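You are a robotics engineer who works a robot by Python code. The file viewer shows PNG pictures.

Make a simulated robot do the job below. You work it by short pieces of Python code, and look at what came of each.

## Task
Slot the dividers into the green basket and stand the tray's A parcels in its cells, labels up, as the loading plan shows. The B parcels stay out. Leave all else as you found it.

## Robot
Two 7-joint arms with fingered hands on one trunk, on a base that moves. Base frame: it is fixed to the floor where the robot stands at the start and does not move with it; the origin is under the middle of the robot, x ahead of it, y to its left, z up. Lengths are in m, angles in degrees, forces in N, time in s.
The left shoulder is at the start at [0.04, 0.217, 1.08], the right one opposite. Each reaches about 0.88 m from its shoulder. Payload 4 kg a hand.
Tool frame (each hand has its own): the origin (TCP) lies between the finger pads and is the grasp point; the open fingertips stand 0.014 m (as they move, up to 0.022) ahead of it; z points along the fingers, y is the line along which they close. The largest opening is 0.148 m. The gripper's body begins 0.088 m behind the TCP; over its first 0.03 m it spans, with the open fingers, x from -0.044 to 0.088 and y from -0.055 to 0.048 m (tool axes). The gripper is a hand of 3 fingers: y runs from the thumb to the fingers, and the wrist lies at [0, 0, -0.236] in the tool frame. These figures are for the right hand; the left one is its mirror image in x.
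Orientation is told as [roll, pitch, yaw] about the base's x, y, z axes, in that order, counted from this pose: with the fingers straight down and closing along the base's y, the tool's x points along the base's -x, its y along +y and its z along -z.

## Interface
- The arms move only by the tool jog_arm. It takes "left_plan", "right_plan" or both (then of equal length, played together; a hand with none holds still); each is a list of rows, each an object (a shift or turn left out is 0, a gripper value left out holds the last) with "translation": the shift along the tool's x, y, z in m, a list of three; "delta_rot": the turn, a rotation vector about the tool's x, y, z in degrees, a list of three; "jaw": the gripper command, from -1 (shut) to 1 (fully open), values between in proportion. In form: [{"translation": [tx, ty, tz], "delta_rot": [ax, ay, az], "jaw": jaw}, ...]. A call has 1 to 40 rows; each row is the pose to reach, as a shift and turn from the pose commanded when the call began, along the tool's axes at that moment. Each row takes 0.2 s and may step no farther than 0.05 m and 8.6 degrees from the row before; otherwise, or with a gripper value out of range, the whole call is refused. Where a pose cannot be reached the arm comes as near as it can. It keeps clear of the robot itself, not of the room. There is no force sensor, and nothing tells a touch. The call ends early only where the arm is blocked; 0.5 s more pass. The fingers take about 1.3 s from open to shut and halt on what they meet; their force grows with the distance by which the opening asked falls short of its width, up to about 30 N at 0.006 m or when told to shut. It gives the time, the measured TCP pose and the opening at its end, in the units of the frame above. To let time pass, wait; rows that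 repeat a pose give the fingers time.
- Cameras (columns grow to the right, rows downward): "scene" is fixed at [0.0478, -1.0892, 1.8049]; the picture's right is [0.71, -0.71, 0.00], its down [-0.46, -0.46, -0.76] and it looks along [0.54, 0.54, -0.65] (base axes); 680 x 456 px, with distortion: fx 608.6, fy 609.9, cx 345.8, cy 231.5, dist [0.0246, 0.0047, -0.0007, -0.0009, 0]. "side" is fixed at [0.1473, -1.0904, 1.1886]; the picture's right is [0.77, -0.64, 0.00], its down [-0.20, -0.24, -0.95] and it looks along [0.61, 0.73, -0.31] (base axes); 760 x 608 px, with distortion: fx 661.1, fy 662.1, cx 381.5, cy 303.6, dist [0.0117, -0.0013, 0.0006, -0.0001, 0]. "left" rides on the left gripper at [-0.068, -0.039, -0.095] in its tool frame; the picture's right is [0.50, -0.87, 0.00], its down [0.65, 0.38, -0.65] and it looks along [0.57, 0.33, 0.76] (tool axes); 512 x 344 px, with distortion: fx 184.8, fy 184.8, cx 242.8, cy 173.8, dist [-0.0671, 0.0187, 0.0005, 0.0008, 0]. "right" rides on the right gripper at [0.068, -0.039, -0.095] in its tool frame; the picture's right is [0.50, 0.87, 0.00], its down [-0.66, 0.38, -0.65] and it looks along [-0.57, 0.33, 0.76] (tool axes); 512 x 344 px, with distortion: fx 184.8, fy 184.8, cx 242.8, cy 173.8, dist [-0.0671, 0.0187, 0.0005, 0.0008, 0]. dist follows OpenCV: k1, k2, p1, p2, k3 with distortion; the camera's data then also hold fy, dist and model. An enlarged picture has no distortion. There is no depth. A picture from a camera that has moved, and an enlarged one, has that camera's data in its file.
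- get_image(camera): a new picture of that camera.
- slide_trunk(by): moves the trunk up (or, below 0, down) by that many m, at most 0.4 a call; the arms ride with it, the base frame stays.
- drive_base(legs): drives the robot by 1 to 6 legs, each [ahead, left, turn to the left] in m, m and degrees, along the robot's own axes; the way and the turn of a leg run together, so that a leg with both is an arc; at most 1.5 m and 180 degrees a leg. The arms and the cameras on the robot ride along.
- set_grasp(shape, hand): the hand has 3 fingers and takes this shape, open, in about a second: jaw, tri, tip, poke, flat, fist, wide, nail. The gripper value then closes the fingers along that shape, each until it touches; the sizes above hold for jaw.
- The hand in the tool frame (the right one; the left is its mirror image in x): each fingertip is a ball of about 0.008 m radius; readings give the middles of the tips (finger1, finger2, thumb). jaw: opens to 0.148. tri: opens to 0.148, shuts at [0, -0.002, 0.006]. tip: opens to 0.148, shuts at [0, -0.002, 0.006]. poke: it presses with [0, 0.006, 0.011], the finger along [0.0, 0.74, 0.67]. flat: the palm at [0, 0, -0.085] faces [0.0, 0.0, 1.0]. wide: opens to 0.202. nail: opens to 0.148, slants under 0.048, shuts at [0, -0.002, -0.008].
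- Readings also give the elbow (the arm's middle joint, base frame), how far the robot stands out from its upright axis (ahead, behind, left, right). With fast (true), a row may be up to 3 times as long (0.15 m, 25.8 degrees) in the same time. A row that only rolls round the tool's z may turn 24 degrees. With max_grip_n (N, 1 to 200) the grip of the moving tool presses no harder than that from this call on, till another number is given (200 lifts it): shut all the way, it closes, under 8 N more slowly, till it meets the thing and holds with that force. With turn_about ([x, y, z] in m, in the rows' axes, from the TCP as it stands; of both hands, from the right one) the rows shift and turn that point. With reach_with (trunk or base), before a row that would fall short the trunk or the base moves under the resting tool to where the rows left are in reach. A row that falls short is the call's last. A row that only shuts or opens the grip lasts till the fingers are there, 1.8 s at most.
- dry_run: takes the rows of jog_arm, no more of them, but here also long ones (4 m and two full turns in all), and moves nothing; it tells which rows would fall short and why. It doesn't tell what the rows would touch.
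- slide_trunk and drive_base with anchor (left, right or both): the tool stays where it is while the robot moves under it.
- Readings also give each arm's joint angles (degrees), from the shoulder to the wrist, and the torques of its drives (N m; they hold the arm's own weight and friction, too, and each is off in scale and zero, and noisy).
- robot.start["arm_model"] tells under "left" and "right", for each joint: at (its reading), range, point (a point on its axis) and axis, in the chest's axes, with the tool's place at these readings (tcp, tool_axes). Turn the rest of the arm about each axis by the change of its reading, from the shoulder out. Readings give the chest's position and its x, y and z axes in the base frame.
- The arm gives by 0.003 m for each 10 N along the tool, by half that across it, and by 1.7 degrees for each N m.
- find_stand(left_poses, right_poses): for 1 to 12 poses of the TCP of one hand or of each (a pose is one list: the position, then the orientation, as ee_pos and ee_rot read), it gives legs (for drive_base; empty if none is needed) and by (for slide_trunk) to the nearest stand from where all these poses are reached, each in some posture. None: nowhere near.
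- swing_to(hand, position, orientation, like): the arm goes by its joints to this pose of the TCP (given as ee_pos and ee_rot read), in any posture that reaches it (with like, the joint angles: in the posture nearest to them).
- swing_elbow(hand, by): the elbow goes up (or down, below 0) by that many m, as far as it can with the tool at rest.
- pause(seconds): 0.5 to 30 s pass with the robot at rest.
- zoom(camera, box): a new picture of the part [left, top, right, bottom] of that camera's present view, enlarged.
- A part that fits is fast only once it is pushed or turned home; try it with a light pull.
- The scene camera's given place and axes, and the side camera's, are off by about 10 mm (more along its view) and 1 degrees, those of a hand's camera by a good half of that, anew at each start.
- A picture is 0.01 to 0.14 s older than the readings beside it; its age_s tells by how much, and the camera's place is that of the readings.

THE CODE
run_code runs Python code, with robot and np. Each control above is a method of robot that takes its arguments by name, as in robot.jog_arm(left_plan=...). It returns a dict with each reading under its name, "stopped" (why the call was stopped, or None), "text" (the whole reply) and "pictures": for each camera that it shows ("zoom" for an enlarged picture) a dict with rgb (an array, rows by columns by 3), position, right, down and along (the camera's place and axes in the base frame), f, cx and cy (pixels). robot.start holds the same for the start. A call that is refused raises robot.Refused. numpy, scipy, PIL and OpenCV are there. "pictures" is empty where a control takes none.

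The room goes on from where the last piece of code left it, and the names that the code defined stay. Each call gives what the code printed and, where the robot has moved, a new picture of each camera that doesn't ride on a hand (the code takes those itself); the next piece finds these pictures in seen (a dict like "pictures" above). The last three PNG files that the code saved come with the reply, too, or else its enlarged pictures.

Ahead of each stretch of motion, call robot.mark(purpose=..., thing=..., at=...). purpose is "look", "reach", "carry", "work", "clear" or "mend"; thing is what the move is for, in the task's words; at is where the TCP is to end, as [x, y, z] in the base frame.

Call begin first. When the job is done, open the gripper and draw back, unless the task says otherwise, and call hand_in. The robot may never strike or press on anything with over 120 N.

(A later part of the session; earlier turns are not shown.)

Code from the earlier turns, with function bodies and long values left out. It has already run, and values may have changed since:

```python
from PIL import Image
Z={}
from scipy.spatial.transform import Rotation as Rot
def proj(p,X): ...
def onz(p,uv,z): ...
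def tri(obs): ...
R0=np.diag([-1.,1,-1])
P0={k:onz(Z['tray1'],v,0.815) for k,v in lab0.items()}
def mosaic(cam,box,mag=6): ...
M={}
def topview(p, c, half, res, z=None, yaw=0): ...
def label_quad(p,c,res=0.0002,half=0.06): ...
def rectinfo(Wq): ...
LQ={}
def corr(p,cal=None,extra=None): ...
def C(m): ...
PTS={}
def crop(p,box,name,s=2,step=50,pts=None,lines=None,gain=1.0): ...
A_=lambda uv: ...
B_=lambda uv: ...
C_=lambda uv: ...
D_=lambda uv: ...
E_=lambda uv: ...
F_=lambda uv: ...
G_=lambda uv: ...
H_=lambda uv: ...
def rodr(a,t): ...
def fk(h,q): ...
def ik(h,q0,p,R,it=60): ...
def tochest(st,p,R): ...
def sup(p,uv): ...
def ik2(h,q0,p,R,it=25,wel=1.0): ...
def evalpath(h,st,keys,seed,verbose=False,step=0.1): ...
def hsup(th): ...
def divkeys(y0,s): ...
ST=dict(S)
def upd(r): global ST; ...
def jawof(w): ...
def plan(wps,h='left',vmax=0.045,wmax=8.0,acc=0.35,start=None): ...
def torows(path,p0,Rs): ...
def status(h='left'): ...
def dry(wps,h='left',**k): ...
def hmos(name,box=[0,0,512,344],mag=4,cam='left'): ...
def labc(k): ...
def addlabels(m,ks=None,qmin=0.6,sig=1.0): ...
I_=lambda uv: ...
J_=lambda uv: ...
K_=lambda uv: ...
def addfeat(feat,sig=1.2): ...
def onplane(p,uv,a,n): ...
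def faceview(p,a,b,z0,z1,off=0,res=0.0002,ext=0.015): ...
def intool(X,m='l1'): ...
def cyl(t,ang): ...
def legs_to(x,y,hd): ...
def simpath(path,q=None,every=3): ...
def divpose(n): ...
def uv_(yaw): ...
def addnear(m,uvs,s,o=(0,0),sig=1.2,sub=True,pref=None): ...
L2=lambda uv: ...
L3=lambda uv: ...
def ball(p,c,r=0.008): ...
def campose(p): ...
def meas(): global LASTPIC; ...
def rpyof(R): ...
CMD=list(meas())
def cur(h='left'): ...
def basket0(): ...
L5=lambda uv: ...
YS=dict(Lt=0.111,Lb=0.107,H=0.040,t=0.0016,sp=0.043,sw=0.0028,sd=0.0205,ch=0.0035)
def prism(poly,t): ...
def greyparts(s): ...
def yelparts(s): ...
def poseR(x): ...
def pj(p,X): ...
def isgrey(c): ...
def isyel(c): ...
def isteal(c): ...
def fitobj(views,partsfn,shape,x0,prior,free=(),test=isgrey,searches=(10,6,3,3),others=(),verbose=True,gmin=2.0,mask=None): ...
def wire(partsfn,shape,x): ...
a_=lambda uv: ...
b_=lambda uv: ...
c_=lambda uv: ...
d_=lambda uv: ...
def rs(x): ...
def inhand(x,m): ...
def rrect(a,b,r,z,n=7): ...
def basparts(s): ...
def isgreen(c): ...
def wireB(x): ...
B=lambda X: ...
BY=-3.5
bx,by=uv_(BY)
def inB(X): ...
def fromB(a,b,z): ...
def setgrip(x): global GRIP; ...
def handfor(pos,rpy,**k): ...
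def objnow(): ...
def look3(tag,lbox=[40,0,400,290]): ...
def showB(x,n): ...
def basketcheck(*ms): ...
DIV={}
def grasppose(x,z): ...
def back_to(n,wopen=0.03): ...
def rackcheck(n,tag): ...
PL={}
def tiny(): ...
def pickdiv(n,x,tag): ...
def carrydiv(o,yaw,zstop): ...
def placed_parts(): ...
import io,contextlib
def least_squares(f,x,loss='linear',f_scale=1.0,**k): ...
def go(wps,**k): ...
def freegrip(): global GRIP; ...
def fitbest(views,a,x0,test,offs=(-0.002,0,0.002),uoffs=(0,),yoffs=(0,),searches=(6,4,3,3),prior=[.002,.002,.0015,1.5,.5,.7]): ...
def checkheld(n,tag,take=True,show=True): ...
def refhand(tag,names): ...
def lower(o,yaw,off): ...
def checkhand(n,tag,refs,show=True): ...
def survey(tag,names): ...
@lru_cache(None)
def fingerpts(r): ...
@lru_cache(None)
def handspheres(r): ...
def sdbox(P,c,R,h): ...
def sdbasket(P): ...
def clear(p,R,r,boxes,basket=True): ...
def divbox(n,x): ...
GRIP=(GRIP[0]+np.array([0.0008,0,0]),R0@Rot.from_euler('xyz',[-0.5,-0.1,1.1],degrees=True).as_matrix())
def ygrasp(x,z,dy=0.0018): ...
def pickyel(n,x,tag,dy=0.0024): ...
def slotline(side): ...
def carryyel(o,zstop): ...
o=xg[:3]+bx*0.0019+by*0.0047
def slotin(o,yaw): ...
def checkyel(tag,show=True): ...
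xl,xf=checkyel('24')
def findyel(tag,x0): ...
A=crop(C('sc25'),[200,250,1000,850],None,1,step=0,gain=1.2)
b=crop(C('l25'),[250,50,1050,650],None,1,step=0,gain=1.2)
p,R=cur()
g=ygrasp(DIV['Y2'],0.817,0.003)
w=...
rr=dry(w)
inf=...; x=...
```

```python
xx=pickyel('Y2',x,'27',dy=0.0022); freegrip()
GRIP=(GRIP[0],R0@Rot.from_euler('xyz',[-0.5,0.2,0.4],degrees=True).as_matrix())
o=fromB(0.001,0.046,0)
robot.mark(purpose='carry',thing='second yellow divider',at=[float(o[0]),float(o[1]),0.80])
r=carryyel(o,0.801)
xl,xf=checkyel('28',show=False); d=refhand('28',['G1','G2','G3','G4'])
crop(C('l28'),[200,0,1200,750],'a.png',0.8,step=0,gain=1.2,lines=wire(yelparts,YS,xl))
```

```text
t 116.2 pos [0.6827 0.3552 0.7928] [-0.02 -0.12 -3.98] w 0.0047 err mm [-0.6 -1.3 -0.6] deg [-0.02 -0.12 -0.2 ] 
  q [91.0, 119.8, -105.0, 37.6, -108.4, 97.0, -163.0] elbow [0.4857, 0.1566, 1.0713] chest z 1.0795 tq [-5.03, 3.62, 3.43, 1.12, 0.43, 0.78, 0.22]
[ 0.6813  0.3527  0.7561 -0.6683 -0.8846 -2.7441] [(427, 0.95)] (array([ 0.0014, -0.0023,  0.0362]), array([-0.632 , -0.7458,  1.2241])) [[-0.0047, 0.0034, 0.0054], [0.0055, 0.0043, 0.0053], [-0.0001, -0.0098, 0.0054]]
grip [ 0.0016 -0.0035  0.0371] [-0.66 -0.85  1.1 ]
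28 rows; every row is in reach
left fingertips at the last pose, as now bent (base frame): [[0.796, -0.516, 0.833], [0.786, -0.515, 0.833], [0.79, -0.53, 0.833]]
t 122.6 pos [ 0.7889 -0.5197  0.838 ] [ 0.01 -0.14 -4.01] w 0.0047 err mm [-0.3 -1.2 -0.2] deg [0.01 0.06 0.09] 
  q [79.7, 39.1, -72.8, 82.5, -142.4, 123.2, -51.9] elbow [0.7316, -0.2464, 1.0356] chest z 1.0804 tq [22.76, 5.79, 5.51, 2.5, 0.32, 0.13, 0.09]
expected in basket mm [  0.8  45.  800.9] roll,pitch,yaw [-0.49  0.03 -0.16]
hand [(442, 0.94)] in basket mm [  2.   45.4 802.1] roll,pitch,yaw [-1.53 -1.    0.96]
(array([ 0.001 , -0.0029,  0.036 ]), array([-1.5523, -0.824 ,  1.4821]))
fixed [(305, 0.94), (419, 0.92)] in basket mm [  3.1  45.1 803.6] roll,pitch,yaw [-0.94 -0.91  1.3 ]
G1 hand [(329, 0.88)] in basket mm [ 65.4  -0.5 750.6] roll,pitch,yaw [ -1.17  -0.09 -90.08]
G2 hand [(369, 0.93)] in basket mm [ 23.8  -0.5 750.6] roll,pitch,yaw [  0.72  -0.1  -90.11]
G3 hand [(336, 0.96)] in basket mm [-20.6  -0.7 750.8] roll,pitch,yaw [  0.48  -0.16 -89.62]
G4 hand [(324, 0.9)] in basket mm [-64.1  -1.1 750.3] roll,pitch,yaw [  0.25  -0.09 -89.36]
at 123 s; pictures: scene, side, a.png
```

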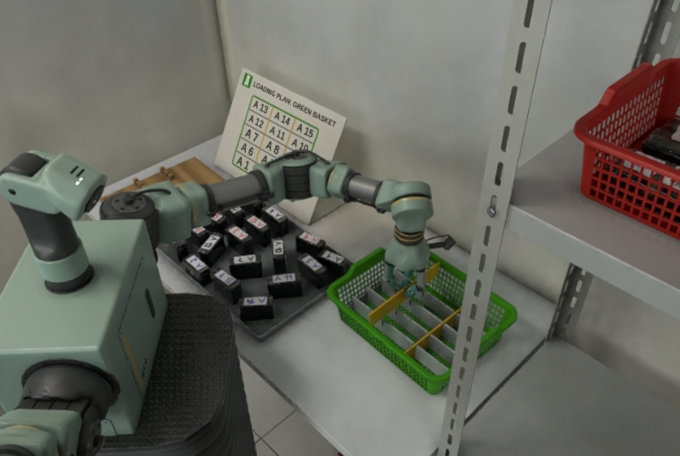

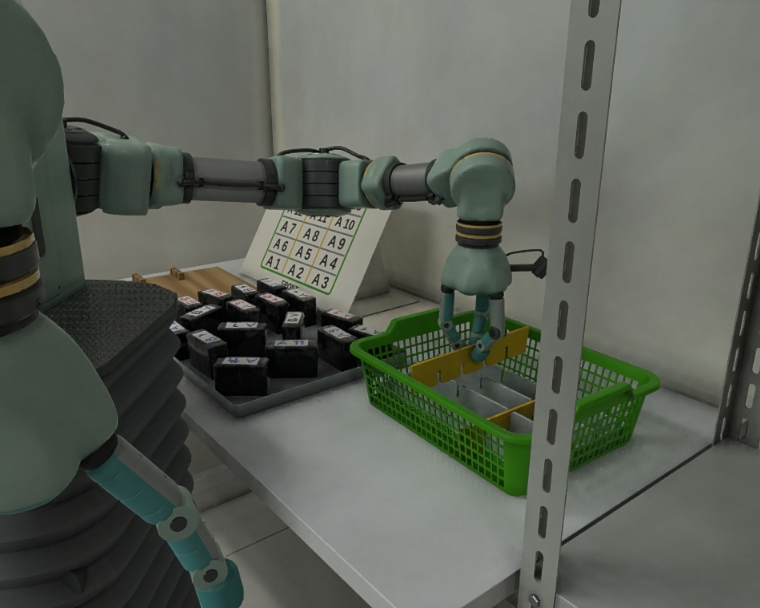

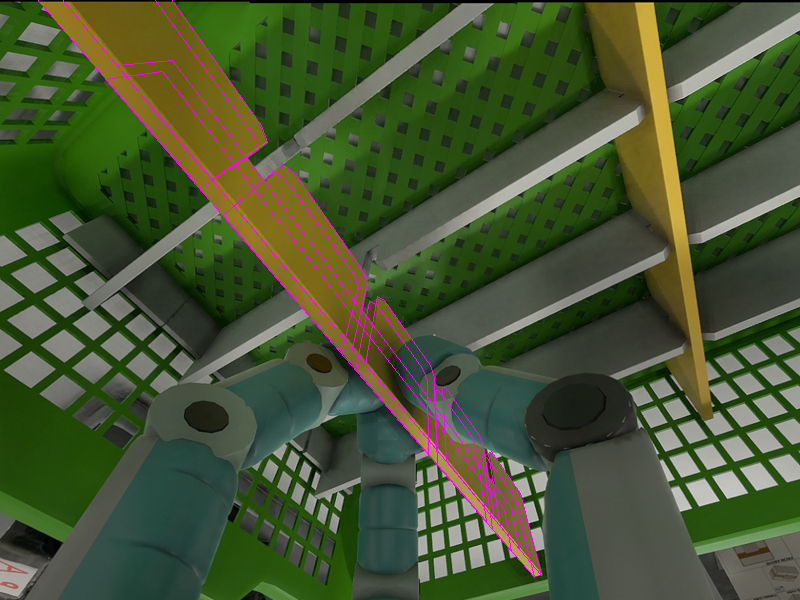

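```python
xg=(xl+xf)/2; setgrip(xg)
o=fromB(0.0008,0.046,0)
r=slotin(o,BY+0.5)
xl,xf=checkyel('29'); basketcheck('sc29','si29')
```

```text
grip [-0.0001 -0.0032  0.0351] [-1.24 -0.79  1.68]
t 124.5 pos [ 0.7896 -0.5188  0.8017] [ 0.72  0.78 -4.57] w 0.0047 err mm [ 1.8  0.3 -0.2] deg [ 0.01 -0.02  0.1 ] 
  q [76.2, 38.3, -73.1, 80.3, -142.2, 119.6, -51.9] elbow [0.7296, -0.2489, 1.0167] chest z 1.0804 tq [22.53, 5.2, 5.79, 2.89, 0.19, 0.12, 0.17]
expected in basket mm [  1.2  46.1 766.8] roll,pitch,yaw [-0.5  -0.    0.52]
hand [(420, 0.94)] in basket mm [  1.5  46.6 765.7] roll,pitch,yaw [-0.45  0.33  0.19]
(array([ 0.0014, -0.0031,  0.0351]), array([-1.2061, -0.4227,  1.2402]))
fixed [(245, 0.93), (249, 0.94)] in basket mm [  2.8  45.9 767.2] roll,pitch,yaw [-0.13  0.84  0.65]
basket moved mm [-1.5 -0.1] deg -0.02
at 124 s; pictures: scene, side, a.png
```

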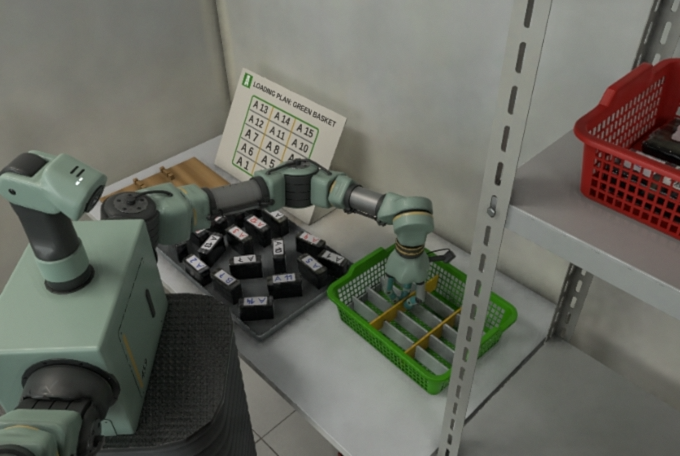

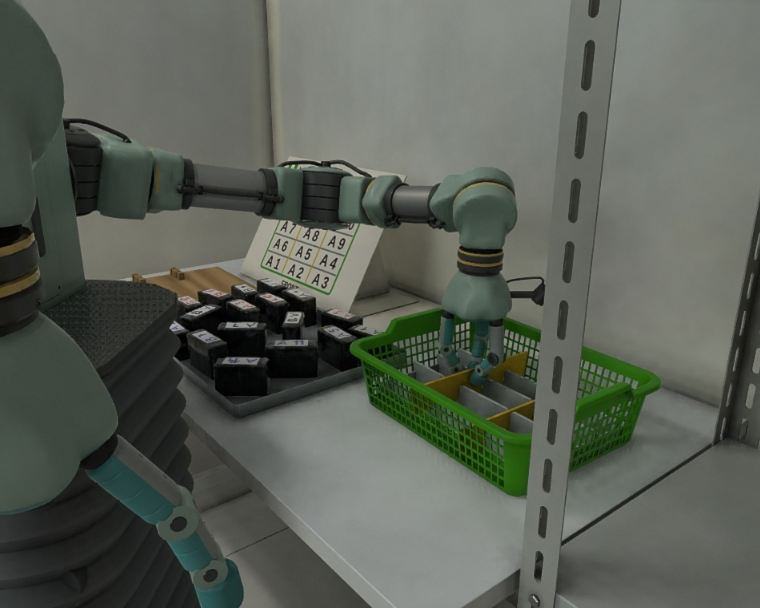

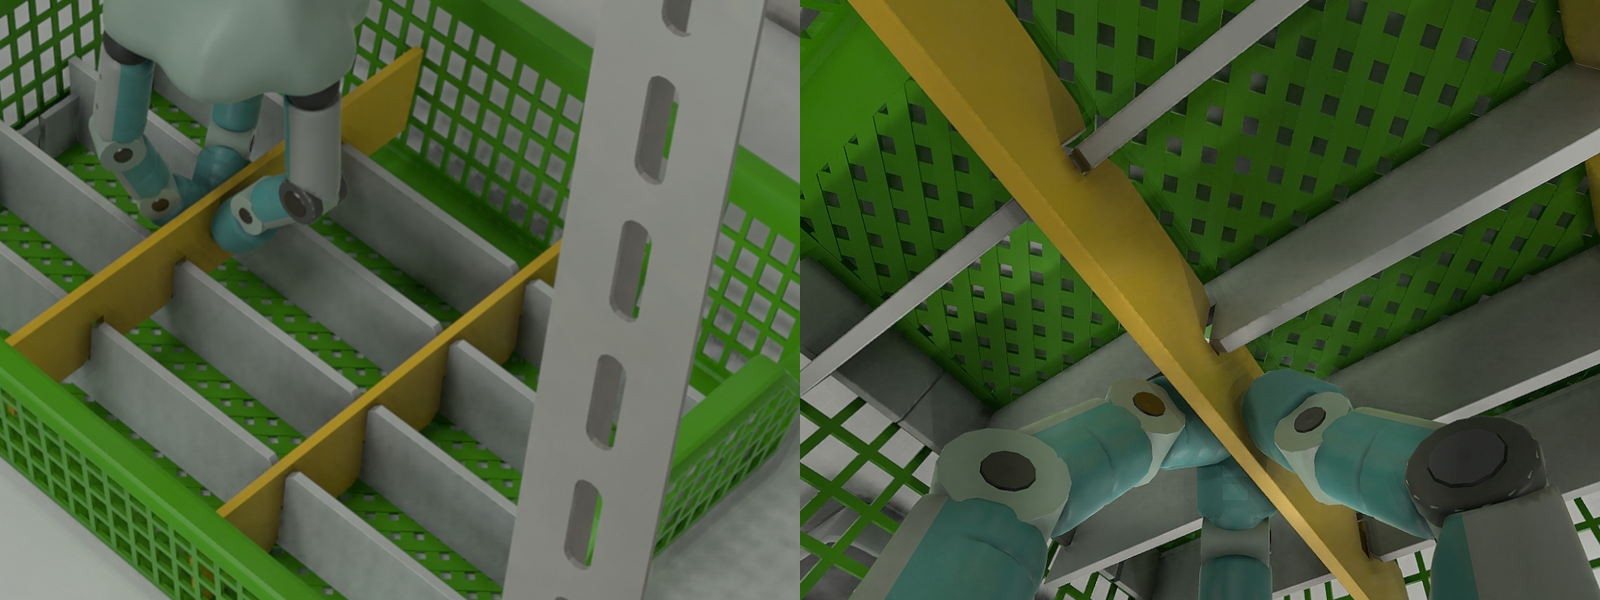

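```python
robot.mark(purpose='clear',thing='second yellow divider',at=[float(v) for v in CMD[0]])
r=go([],grip=0.017,blend=0.2)
look3('30',[0,0,460,300])
PL['Y2']=findyel('30',xl)
crop(C('sc30'),[100,150,1000,850],'a.png',0.8,step=0,gain=1.2)
# labels not yet triangulated
for k in P0:
    c=labc(k)
    print(k,None if c is None else (c.round(4),round(rectinfo(np.array([PTS[f'{k}.{i}'] for i in range(4)]))[1],1)),[m for (kk,m) in LQ if kk==k])
```

```text
t 125.9 pos [ 0.7896 -0.5189  0.8025] [ 0.75  0.75 -4.62] w 0.0177 err mm [1.4 0.1 0.6] deg [ 0.03 -0.06  0.03] 
  q [76.3, 38.3, -73.1, 80.4, -142.2, 119.6, -51.9] elbow [0.7296, -0.2489, 1.0167] chest z 1.0804 tq [22.91, 5.96, 5.3, 2.72, -0.01, 0.17, 0.17]
yellow [(407, 0.81), (179, 0.39), (120, 0.43)] in basket mm [  3.   48.4 760.2] roll,pitch,yaw [ 2.68  1.99 -0.93]
A14 (array([ 0.5586, -0.2847,  0.8021]), np.float64(137.7)) ['sc0', 'si0', 'r0']
A11 (array([ 0.6476, -0.279 ,  0.805 ]), np.float64(142.5)) ['sc0', 'si0', 'r0']
A8 None []
A1 None ['sc0']
A5 (array([ 0.7262, -0.2892,  0.8062]), np.float64(85.5)) ['sc0', 'si0', 'r0']
A9 None []
A10 (array([ 0.7067, -0.191 ,  0.8073]), np.float64(49.9)) ['sc0', 'si0', 'r0']
A7 (array([ 0.6246, -0.1646,  0.8061]), np.float64(143.3)) ['sc0', 'si0']
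B7 (array([ 0.554 , -0.1821,  0.8084]), np.float64(92.5)) ['sc0', 'si0', 'r0']
A2 (array([ 0.5397, -0.0862,  0.8018]), np.float64(88.5)) ['sc0', 'si0', 'r0']
A13 (array([ 0.6054, -0.0551,  0.8051]), np.float64(23.3)) ['sc0', 'si0', 'l0', 'r0']
A3 (array([ 0.6722, -0.08  ,  0.8087]), np.float64(91.1)) ['sc0', 'si0', 'r0']
A12 None ['sc0', 'si0', 'r0']
A4 None ['sc0']
B4 (array([0.7322, 0.0233, 0.8015]), np.float64(84.6)) ['sc0', 'si0', 'r0']
A15 (array([0.6741, 0.0328, 0.8017]), np.float64(101.4)) ['sc0', 'si0', 'r0']
B12 (array([0.6163, 0.0253, 0.8007]), np.float64(90.5)) ['sc0', 'si0', 'l0', 'r0']
A6 (array([0.5558, 0.0253, 0.8093]), np.float64(78.0)) ['si0', 'l0', 'r0']
at 126 s; pictures: scene, side, a.png
```

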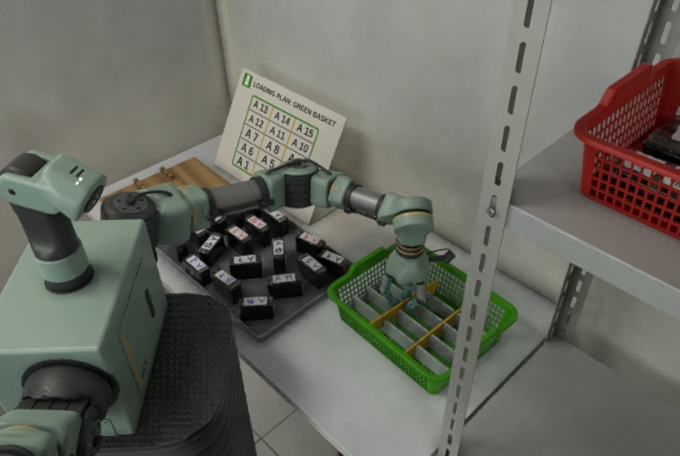

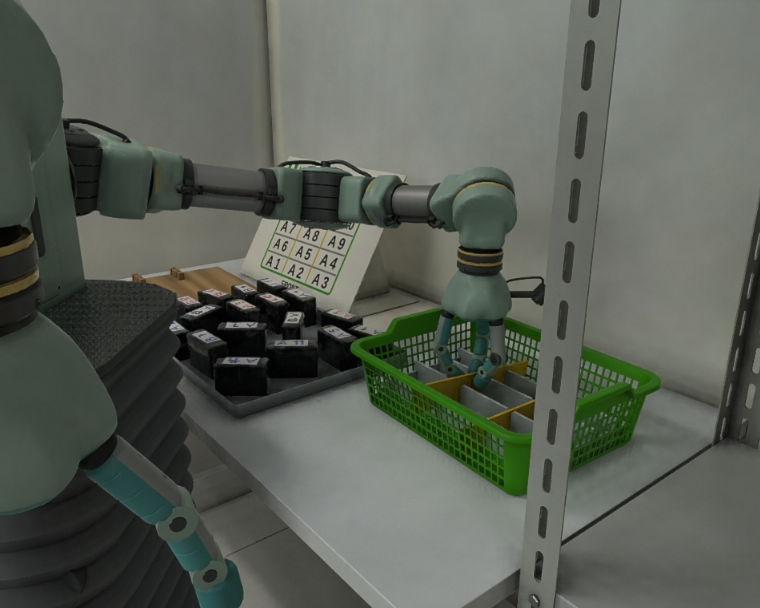

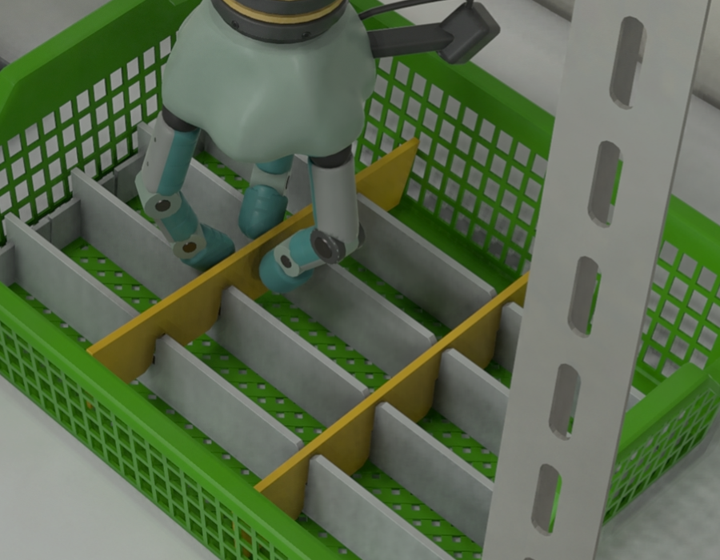

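```python
best=[]
for z in(0.756,0.759,0.762):
  for pt in(-1,0.5,2):
    for ro in(-3,0,3):
        xi=np.r_[fromB(0.002,0.046+np.radians(ro)*0.025,z),ro,pt,BY+0.5]
        xx,inf=fitbest([C('l30'),C('sc30'),C('si30')],(yelparts,YS),xi,isyel,offs=(0,),searches=(10,6,4,3),prior=[.002,.002,.002,3,1.5,1]); best.append((sum(a*b for a,b in inf),xx,inf))
best.sort(key=lambda b:-b[0])
for b in best[:3]: showB(b[1],str(b[2]))
PL['Y2']=best[0][1]
d=refhand('30',['G1','G2','G3','G4'])
A=crop(C('si30'),[150,200,950,600],None,1.2,step=0,gain=1.4,lines=wire(yelparts,YS,PL['Y2'])); b=crop(C('l30'),[200,0,1100,750],None,1,step=0,gain=1.3)
im=Image.new('RGB',(1860,750)); im.paste(A,(0,0)); im.paste(b,(960,0)); im.save('a.png')
```

```text
[(409, 0.93), (220, 0.12), (215, 0.86)] in basket mm [  3.8  48.1 759.7] roll,pitch,yaw [2.03 4.95 0.37]
[(410, 0.93), (220, 0.12), (215, 0.85)] in basket mm [  3.8  48.1 759.7] roll,pitch,yaw [2.03 4.96 0.38]
[(409, 0.93), (220, 0.12), (216, 0.85)] in basket mm [  3.8  48.1 759.7] roll,pitch,yaw [2.03 4.96 0.38]
G1 hand [(370, 0.85)] in basket mm [ 67.4   0.  750.8] roll,pitch,yaw [ -1.1   -0.03 -90.13]
G2 hand [(302, 0.9)] in basket mm [ 25.2   0.8 750.7] roll,pitch,yaw [ -1.03  -0.06 -90.13]
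G3 hand [(318, 0.9)] in basket mm [-18.    0.9 750.6] roll,pitch,yaw [  0.5   -0.18 -89.98]
G4 hand [(233, 0.67)] in basket mm [-61.    0.8 750.8] roll,pitch,yaw [ -0.22  -0.14 -89.53]
at 126 s; pictures: a.png
```

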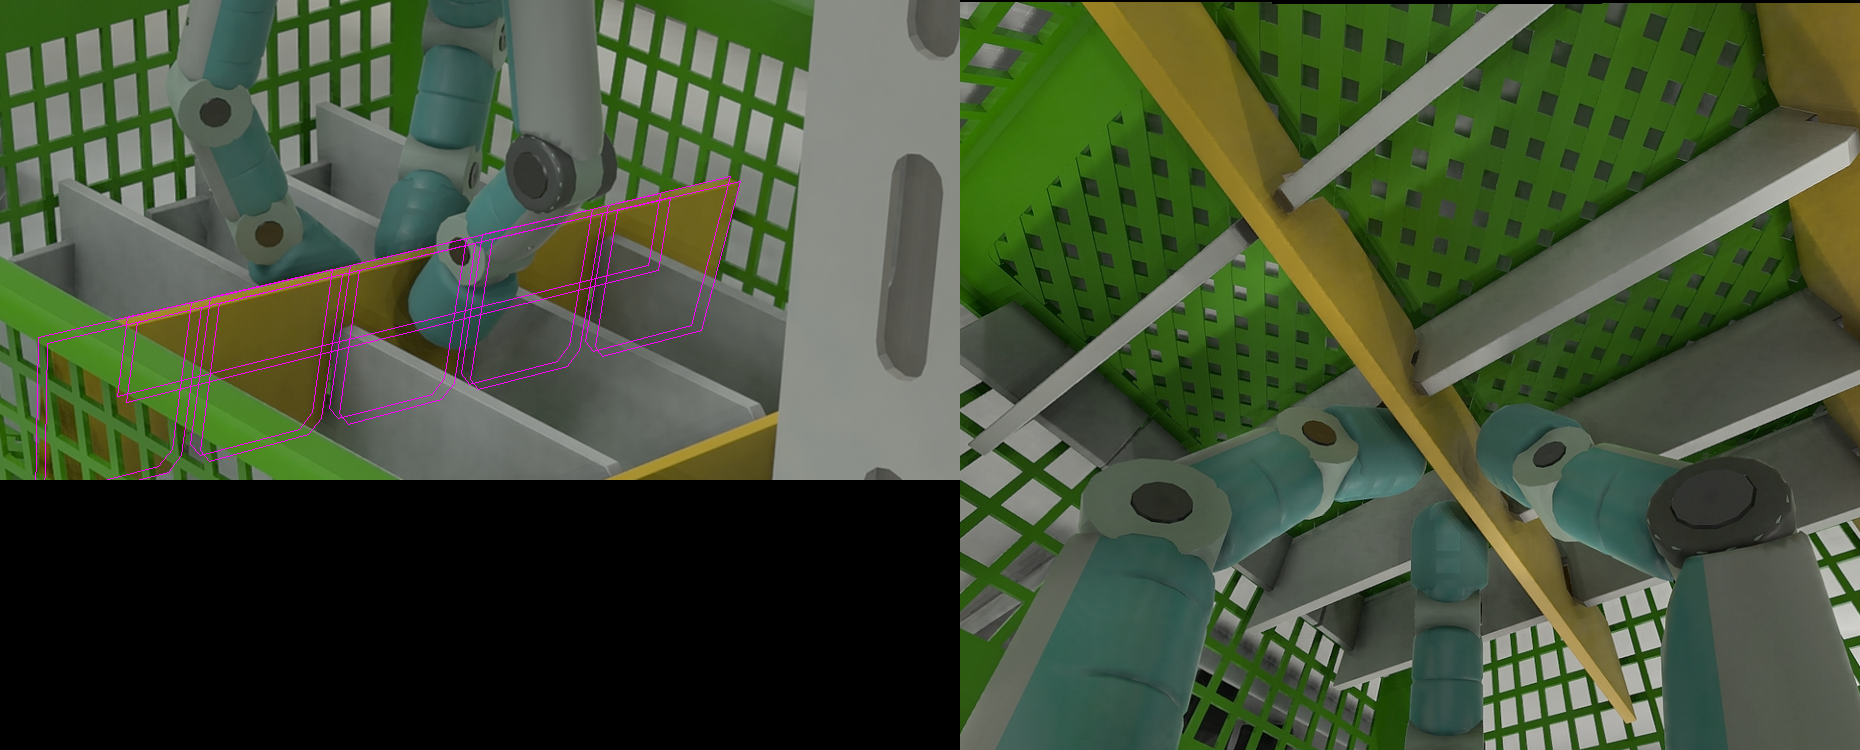

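```python
p,R=cur(); t1=fromB(-0.041,0.0485,0.826)
robot.mark(purpose='mend',thing='second yellow divider, press it home',at=[float(t1[0]),float(t1[1]),0.803])
r=go([dict(p=p+[0,-0.0005,0.018],v=0.012,b=0.005),dict(p=t1,rpy=[0,0,BY],w=0.0)],grip=0.0)
look3('31',[0,0,460,300])
def findyel2(tag,y):
    best=[]
    for z,pt in((0.7507,0),(0.753,1),(0.755,2.3),(0.757,3.5),(0.7597,5)):
        for ro in(-3,0,3):
            xi=np.r_[fromB(0.002,y+np.radians(ro)*0.025,z),ro,pt,BY+0.5]
            xx,inf=fitbest([C('l'+tag),C('sc'+tag),C('si'+tag)],(yelparts,YS),xi,isyel,offs=(0,),searches=(10,6,4,3),prior=[.002,.002,.002,3,1.5,1]); best.append((sum(a*b for a,b in inf),xx,inf))
    best.sort(key=lambda b:-b[0]); showB(best[0][1],str(best[0][2])); return best[0][1]
PL['Y2']=findyel2('31',0.046); print(ST['left_fingertips'])
A=crop(C('si31'),[100,150,900,600],None,1,step=0,gain=1.4); b=crop(C('l31'),[200,0,1100,750],None,.6,step=0,gain=1.3)
im=Image.new('RGB',(1340,450)); im.paste(A,(0,0)); im.paste(b,(800,0)); im.save('a.png')
```

```text
t 127.8 pos [ 0.7467 -0.5146  0.8259] [ 0.15 -0.08 -3.71] w 0.0 err mm [ 1.   2.2 -0.1] deg [ 0.14 -0.09 -0.21] 
  q [76.7, 40.2, -71.3, 92.8, -143.9, 124.9, -44.0] elbow [0.7309, -0.2372, 1.0175] chest z 1.0786 tq [21.55, 5.77, 5.7, 2.78, 0.29, 0.2, 0.12]
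[(258, 0.96), (226, 0.85), (219, 0.91)] in basket mm [  4.2  46.8 750.8] roll,pitch,yaw [0.09 0.11 0.14]
[[-0.0045, 0.0032, 0.0054], [0.0052, 0.0029, 0.0063], [0.0006, -0.0051, 0.0053]]
at 128 s; pictures: scene, side, a.png
```

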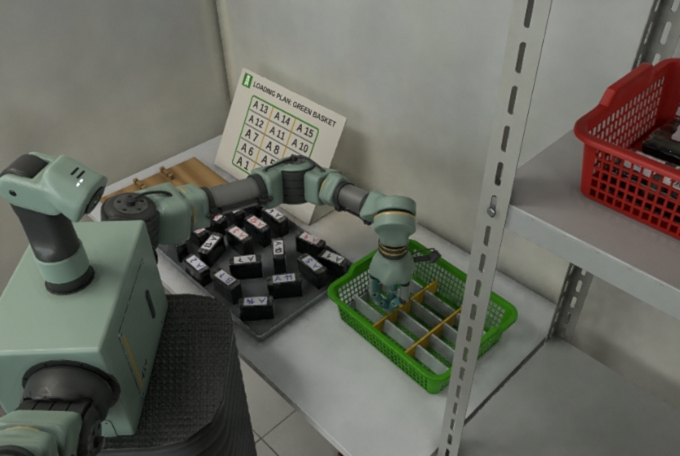

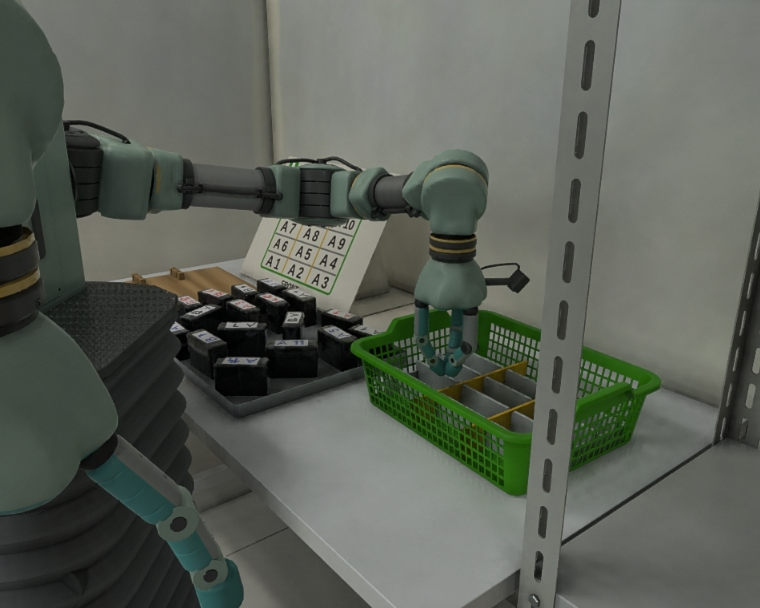

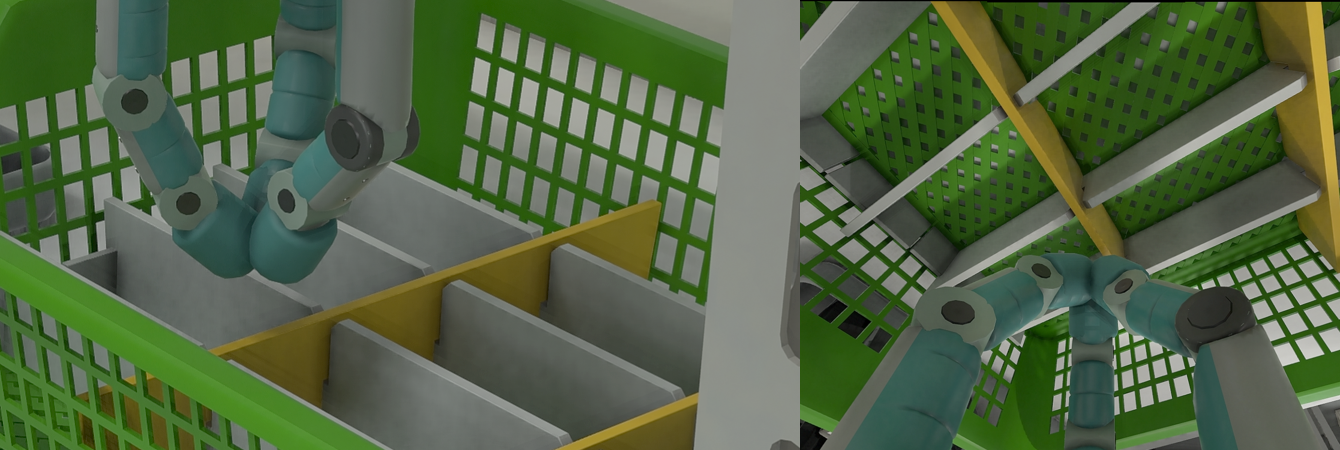

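```python
for n in('G1','G2','G3','G4'): PL[n][:3]+=bx*0.0015
survey('32',['G1','G2','G3','G4','Y1','Y2'])
# parcels: heights from label size where only the scene sees them
LABC={}
for k in P0:
    c=labc(k)
    if c is not None: LABC[k]=(c,rectinfo(np.array([PTS[f'{k}.{i}'] for i in range(4)]))[1])
def labguess(k):
    uv=proj(M['sc0'],P0[k])[0]; return onz(C('sc0'),uv,0.805)
for k in('A8','A1','A9','A12','A4'):
    c=labguess(k); out=[]
    for m in('sc0','si0','r0','l5'):
        try: r=label_quad(C(m),c)
        except Exception as e: r=None
        if r is not None: out.append((m,np.round(rectinfo(r[0])[0],4),np.round(rectinfo(r[0])[1:],4),r[1]))
    print(k,c,out)
im,toW=topview(C('sc0'),np.array([0.675,-0.135,0.805]),(0.17,0.235),0.0003); Image.fromarray((255*(im/255.)**0.6).astype(np.uint8)).save('a.png')
```

```text
G1 placed [(224, 0.96), (126, 0.78)] in basket mm [ 69.   -0.4 750.6] roll,pitch,yaw [ -0.61  -0.09 -90.42]
G2 placed [(268, 0.87), (181, 0.81)] in basket mm [ 25.7  -0.  750.7] roll,pitch,yaw [ -0.58  -0.07 -90.18]
G3 placed [(344, 0.93), (183, 0.94)] in basket mm [-17.6  -0.4 750.7] roll,pitch,yaw [ -0.74  -0.06 -90.12]
G4 placed [(384, 0.95), (158, 0.96)] in basket mm [-60.7  -0.7 750.8] roll,pitch,yaw [ -0.73  -0.06 -90.27]
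Y1 placed [(206, 0.99), (108, 0.98)] in basket mm [  4.2 -48.4 750.9] roll,pitch,yaw [-1.05  0.19  0.56]
Y2 placed [(222, 0.93), (218, 0.98)] in basket mm [  4.4  47.  750.7] roll,pitch,yaw [0.08 0.25 0.34]
basket moved mm [-0.1  0.3] deg -0.25
A8 [0.7871 0.0187 0.805 ] []
A1 [ 0.7759 -0.3099  0.805 ] [('sc0', array([ 0.7759, -0.3105,  0.805 ]), array([103.5434,   0.0503,   0.0234]), np.float64(0.96))]
A9 [ 0.7844 -0.22    0.805 ] []
A12 [ 0.7335 -0.0774  0.805 ] [('sc0', array([ 0.7331, -0.0767,  0.805 ]), array([92.004 ,  0.05  ,  0.0232]), np.float64(0.98)), ('si0', array([ 0.7364, -0.07  ,  0.805 ]), array([92.5938,  0.0495,  0.0229]), np.float64(0.62)), ('r0', array([ 0.7382, -0.0749,  0.805 ]), array([93.1842,  0.0501,  0.0238]), np.float64(0.38)), ('l5', array([ 0.7286, -0.0681,  0.805 ]), array([91.0072,  0.0499,  0.0238]), np.float64(0.44))]
A4 [ 0.7892 -0.0801  0.805 ] [('sc0', array([ 0.7895, -0.0803,  0.805 ]), array([89.028 ,  0.0507,  0.0229]), 1)]
at 128 s; pictures: a.png
```

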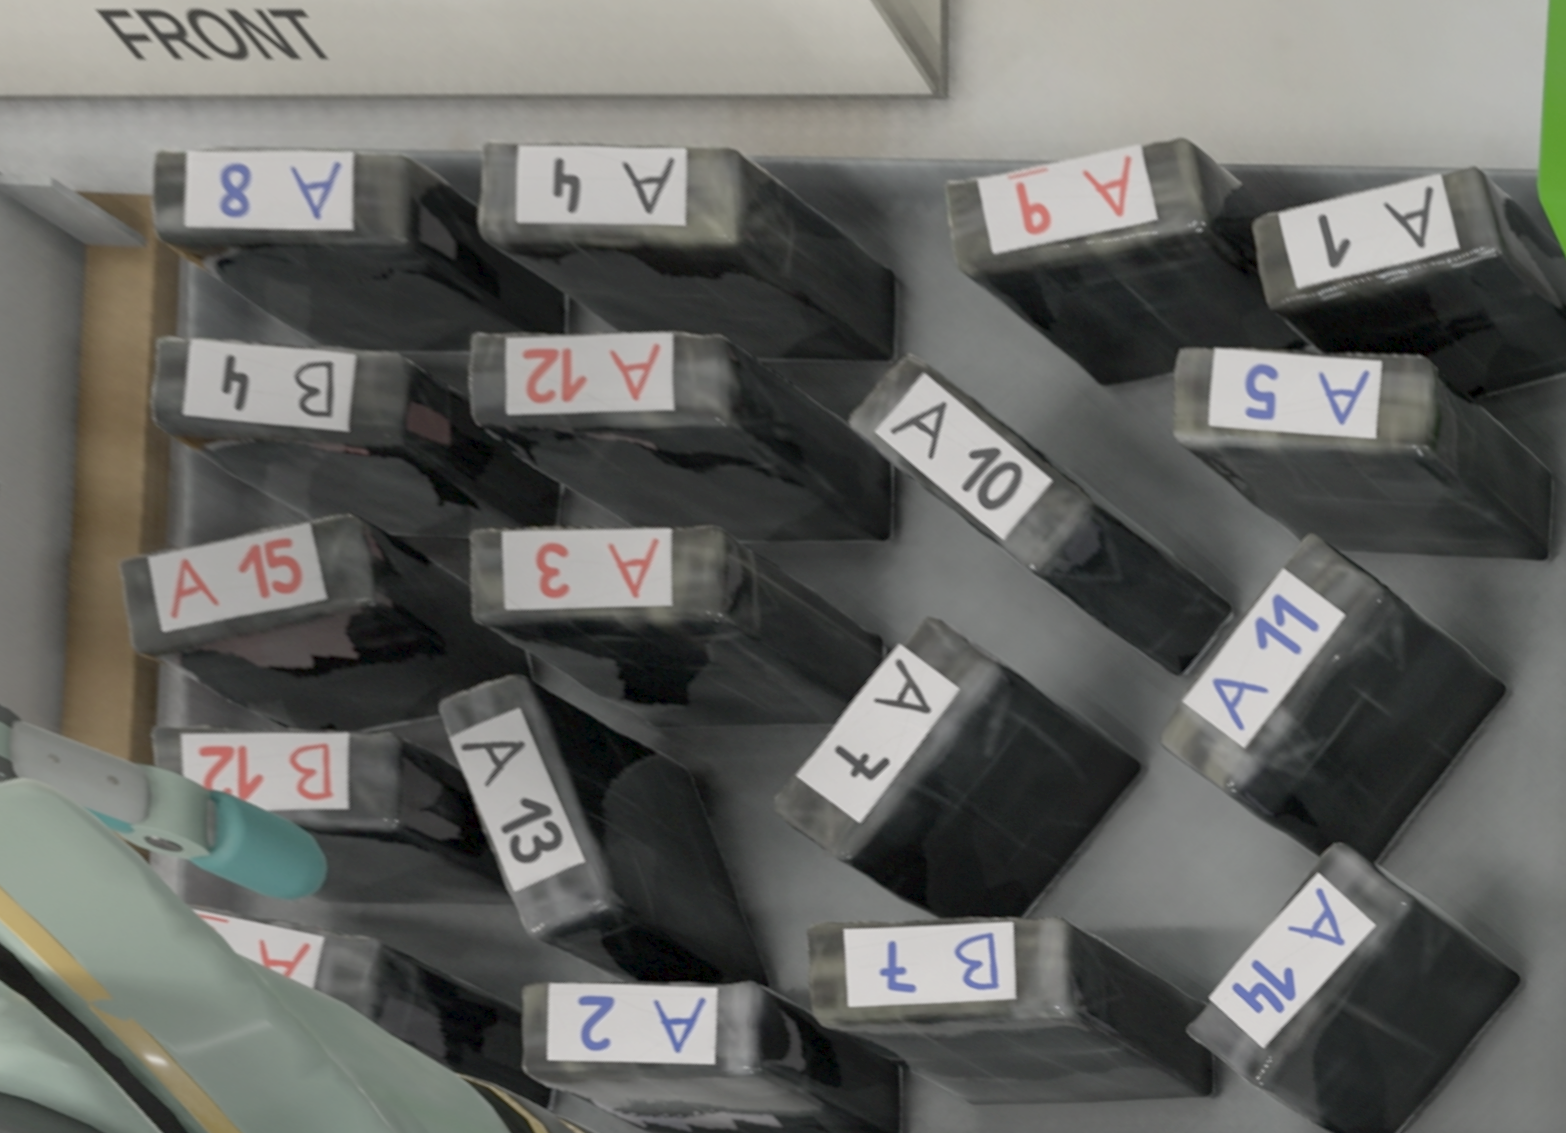

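```python
BC=np.array([0.7852,-0.5676,0])+[-0.0001,0.0003,0]; BY=-3.72; bx,by=uv_(BY)
for n in PL: showB(PL[n],n)
def fromtop(uv): return toW(np.array(uv[0]),np.array(uv[1]))
# label corners picked in the 0.805 top view for those not triangulated
man={'A8':[(186,152),(354,153),(353,230),(185,228)],'A9':[(977,179),(1141,143),(1158,218),(993,253)],'A1':[(1277,215),(1441,174),(1459,249),(1296,289)],'A12':[(504,336),(672,333),(674,410),(507,414)],'A4':[(516,145),(686,148),(686,225),(515,222)]}
sidepx={'A8':(395,126),'A1':None,'A9':(595,217),'A12':(397,170),'A4':(471,156)}
zs=corr(dict(Z['tray2'],cam='side'))
for k,q in man.items():
    Wq=np.array([fromtop(u) for u in q]); c=Wq.mean(0); uv=proj(C('sc0'),c)[0]
    if sidepx[k]: X,e=tri([(C('sc0'),uv),(zs,sidepx[k])])
    else:
        uvc=proj(C('sc0'),Wq); X,e=tri([(C('sc0'),uvc[0]),(C('si0'),np.array([873*2.5,216*2.5]))]); X=onz(C('sc0'),uv,X[2])
    LABC[k]=(X,rectinfo(Wq)[1]); print(k,X,e,rectinfo(Wq)[1:])
def boxparts(s):
    L,W,H=s['L']/2,s['W']/2,s['H']; b=0.0015
    return [np.array([[a*(L-b*i),c*(W-b*j),z] for a in(-1,1) for c in(-1,1) for (i,j,z) in((0,1,0),(1,0,0),(0,1,H-b),(1,0,H-b),(1,1,H))])]
TRAYZ=0.7503
PAR={k:dict(x=np.r_[c[0],c[1],TRAYZ,0,0,a],L=0.076,W=0.029,H=c[2]-TRAYZ) for k,(c,a) in LABC.items()}
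def isdark(c): return c.max(1)<110
def parverts(k): P=PAR[k]; return boxparts(P)[0]@poseR(P['x']).T+P['x'][:3]
M['sc33']=mosaic('scene',[160,185,360,335])
for it in range(2):
  for k in PAR:
    P=PAR[k]; vs=[C(m) for m in('sc0','si0','sc33','r0')]; b=io.StringIO()
    with contextlib.redirect_stdout(b): xx=fitobj(vs,boxparts,dict(L=P['L'],W=P['W'],H=P['H']),P['x'],[.003,.003,.0002,.05,.05,1.5],free=('L','W'),test=isdark,searches=(10,6,4) if it==0 else (5,3),gmin=1.5)
    P['x']=xx[:6]; P['L'],P['W']=xx[6:]
    if it:
        ex,ey=uv_(xx[5]); d=xx[:3]-LABC[k][0]; print(k,xx[:2],round(xx[5],1),'L,W,H',np.round([P['L'],P['W'],P['H']],4),'off',round(d@ex*1e3,1),round(d@ey*1e3,1),round(xx[5]-LABC[k][1],1),b.getvalue().split('}')[1].strip())
def boxwire(k):
    P=PAR[k]; c=np.array([[a*P['L']/2,b*P['W']/2,0] for a,b in((1,1),(1,-1),(-1,-1),(-1,1),(1,1))]); f=lambda v:v@poseR(P['x']).T+P['x'][:3]
    return [f(c+[0,0,P['H']])]+[f(np.array([v,v+[0,0,P['H']]])) for v in c[:4]]
crop(C('sc33'),[0,0,1200,900],'a.png',1.2,step=0,gain=1.7,lines=sum([boxwire(k) for k in PAR],[]))
```

```text
G1 in basket mm [ 67.5  -0.6 750.6] roll,pitch,yaw [ -0.61  -0.09 -90.2 ]
G2 in basket mm [ 24.2  -0.4 750.7] roll,pitch,yaw [ -0.58  -0.07 -89.96]
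G3 in basket mm [-19.1  -1.  750.7] roll,pitch,yaw [ -0.74  -0.06 -89.9 ]
G4 in basket mm [-62.1  -1.4 750.8] roll,pitch,yaw [ -0.73  -0.06 -90.05]
Y1 in basket mm [  2.9 -48.8 750.9] roll,pitch,yaw [-1.05  0.19  0.78]
Y2 in basket mm [  2.8  46.5 750.7] roll,pitch,yaw [0.08 0.25 0.56]
A8 [0.7884 0.0205 0.8038] [0.0002, 0.0002] (np.float64(89.48844413341288), np.float64(0.050402232075638), np.float64(0.02295196078430302))
A9 [ 0.7873 -0.2182  0.8027] [0.0, 0.0] (np.float64(102.17798392376568), np.float64(0.05048640192432792), np.float64(0.022891876296286834))
A1 [ 0.7771 -0.3087  0.8028] [0.0022, 0.0022] (np.float64(103.91249467652001), np.float64(0.05053253405258832), np.float64(0.02302950338591262))
A12 [ 0.7297 -0.0815  0.8096] [0.0001, 0.0001] (np.float64(91.19705104388873), np.float64(0.050261202135326845), np.float64(0.02326254609512294))
A4 [ 0.7859 -0.0834  0.8085] [0.001, 0.001] (np.float64(88.99196713574963), np.float64(0.05115791734388517), np.float64(0.023100973984907083))
A14 [ 0.5589 -0.2832] 140.5 L,W,H [0.0737 0.0253 0.0518] off 0.7 -1.4 2.8 [(142, 0.78), (190, 0.39), (155, 0.73), (75, 0.64)]
A11 [ 0.649  -0.2776] 142.2 L,W,H [0.0784 0.0255 0.0547] off -0.2 -2.0 -0.3 [(156, 0.67), (200, 0.47), (162, 0.78), (63, 0.48)]
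A5 [ 0.7268 -0.2885] 87.5 L,W,H [0.0794 0.0261 0.0559] off 0.8 -0.6 2.0 [(136, 0.69), (145, 0.43), (135, 0.76), (66, 0.33)]
A10 [ 0.7056 -0.1916] 51.6 L,W,H [0.0726 0.0283 0.057 ] off -1.1 0.5 1.6 [(137, 0.66), (95, 0.38), (138, 0.69), (29, 0.48)]
A7 [ 0.6247 -0.1642] 142.1 L,W,H [0.075  0.028  0.0558] off 0.2 -0.3 -1.2 [(137, 0.74), (123, 0.49), (140, 0.74), (51, 0.31)]
B7 [ 0.5546 -0.1826] 92.1 L,W,H [0.0765 0.0271 0.0581] off -0.5 -0.6 -0.4 [(142, 0.7), (164, 0.58), (140, 0.81), (95, 0.28)]
A2 [ 0.5393 -0.087 ] 91.6 L,W,H [0.0705 0.026  0.0515] off -0.8 0.4 3.1 [(113, 0.57), (92, 0.3), (108, 0.43), (63, 0.46)]
A13 [ 0.605  -0.0557] 22.4 L,W,H [0.0743 0.0285 0.0548] off -0.6 -0.3 -0.9 [(118, 0.73), (103, 0.58), (124, 0.69), (57, 0.63)]
A3 [ 0.6717 -0.0807] 90.7 L,W,H [0.074  0.0281 0.0584] off -0.7 0.5 -0.5 [(99, 0.74), (102, 0.51), (101, 0.7), (63, 0.46)]
B4 [0.7328 0.0248] 86.4 L,W,H [0.0732 0.0263 0.0512] off 1.6 -0.6 1.8 [(95, 0.65), (77, 0.48), (58, 0.59), (45, 0.36)]
A15 [0.6738 0.0311] 101.4 L,W,H [0.0729 0.0287 0.0514] off -1.6 0.7 -0.1 [(106, 0.61), (103, 0.53), (63, 0.51), (40, 0.42)]
B12 [0.6166 0.0238] 89.7 L,W,H [0.0786 0.0264 0.0504] off -1.5 -0.3 -0.8 [(84, 0.65), (113, 0.59), (53, 0.62), (53, 0.19)]
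A6 [0.556  0.0248] 82.1 L,W,H [0.0697 0.0261 0.059 ] off -0.5 -0.2 4.2 [(55, 0.55), (128, 0.55), (54, 0.5), (62, 0.37)]
A8 [0.791  0.0236] 90.7 L,W,H [0.0766 0.0248 0.0535] off 3.0 -2.6 1.2 [(97, 0.59), (56, 0.48), (47, 0.6), (38, 0.26)]
A9 [ 0.7871 -0.2186] 97.7 L,W,H [0.0762 0.0298 0.0524] off -0.4 0.2 -4.5 [(95, 0.61), (80, 0.49), (99, 0.56), (49, 0.39)]
A1 [ 0.7791 -0.3083] 104.8 L,W,H [0.0716 0.0251 0.0525] off -0.0 -2.0 0.9 [(96, 0.6), (56, 0.38), (99, 0.68), (49, 0.49)]
A12 [ 0.7308 -0.0816] 90.8 L,W,H [0.0753 0.025  0.0593] off -0.2 -1.1 -0.4 [(124, 0.65), (124, 0.55), (119, 0.61), (34, 0.38)]
A4 [ 0.7882 -0.0811] 90.3 L,W,H [0.0798 0.0254 0.0582] off 2.3 -2.4 1.3 [(108, 0.79), (112, 0.63), (108, 0.7), (21, 0.1)]
at 128 s; pictures: a.png
```

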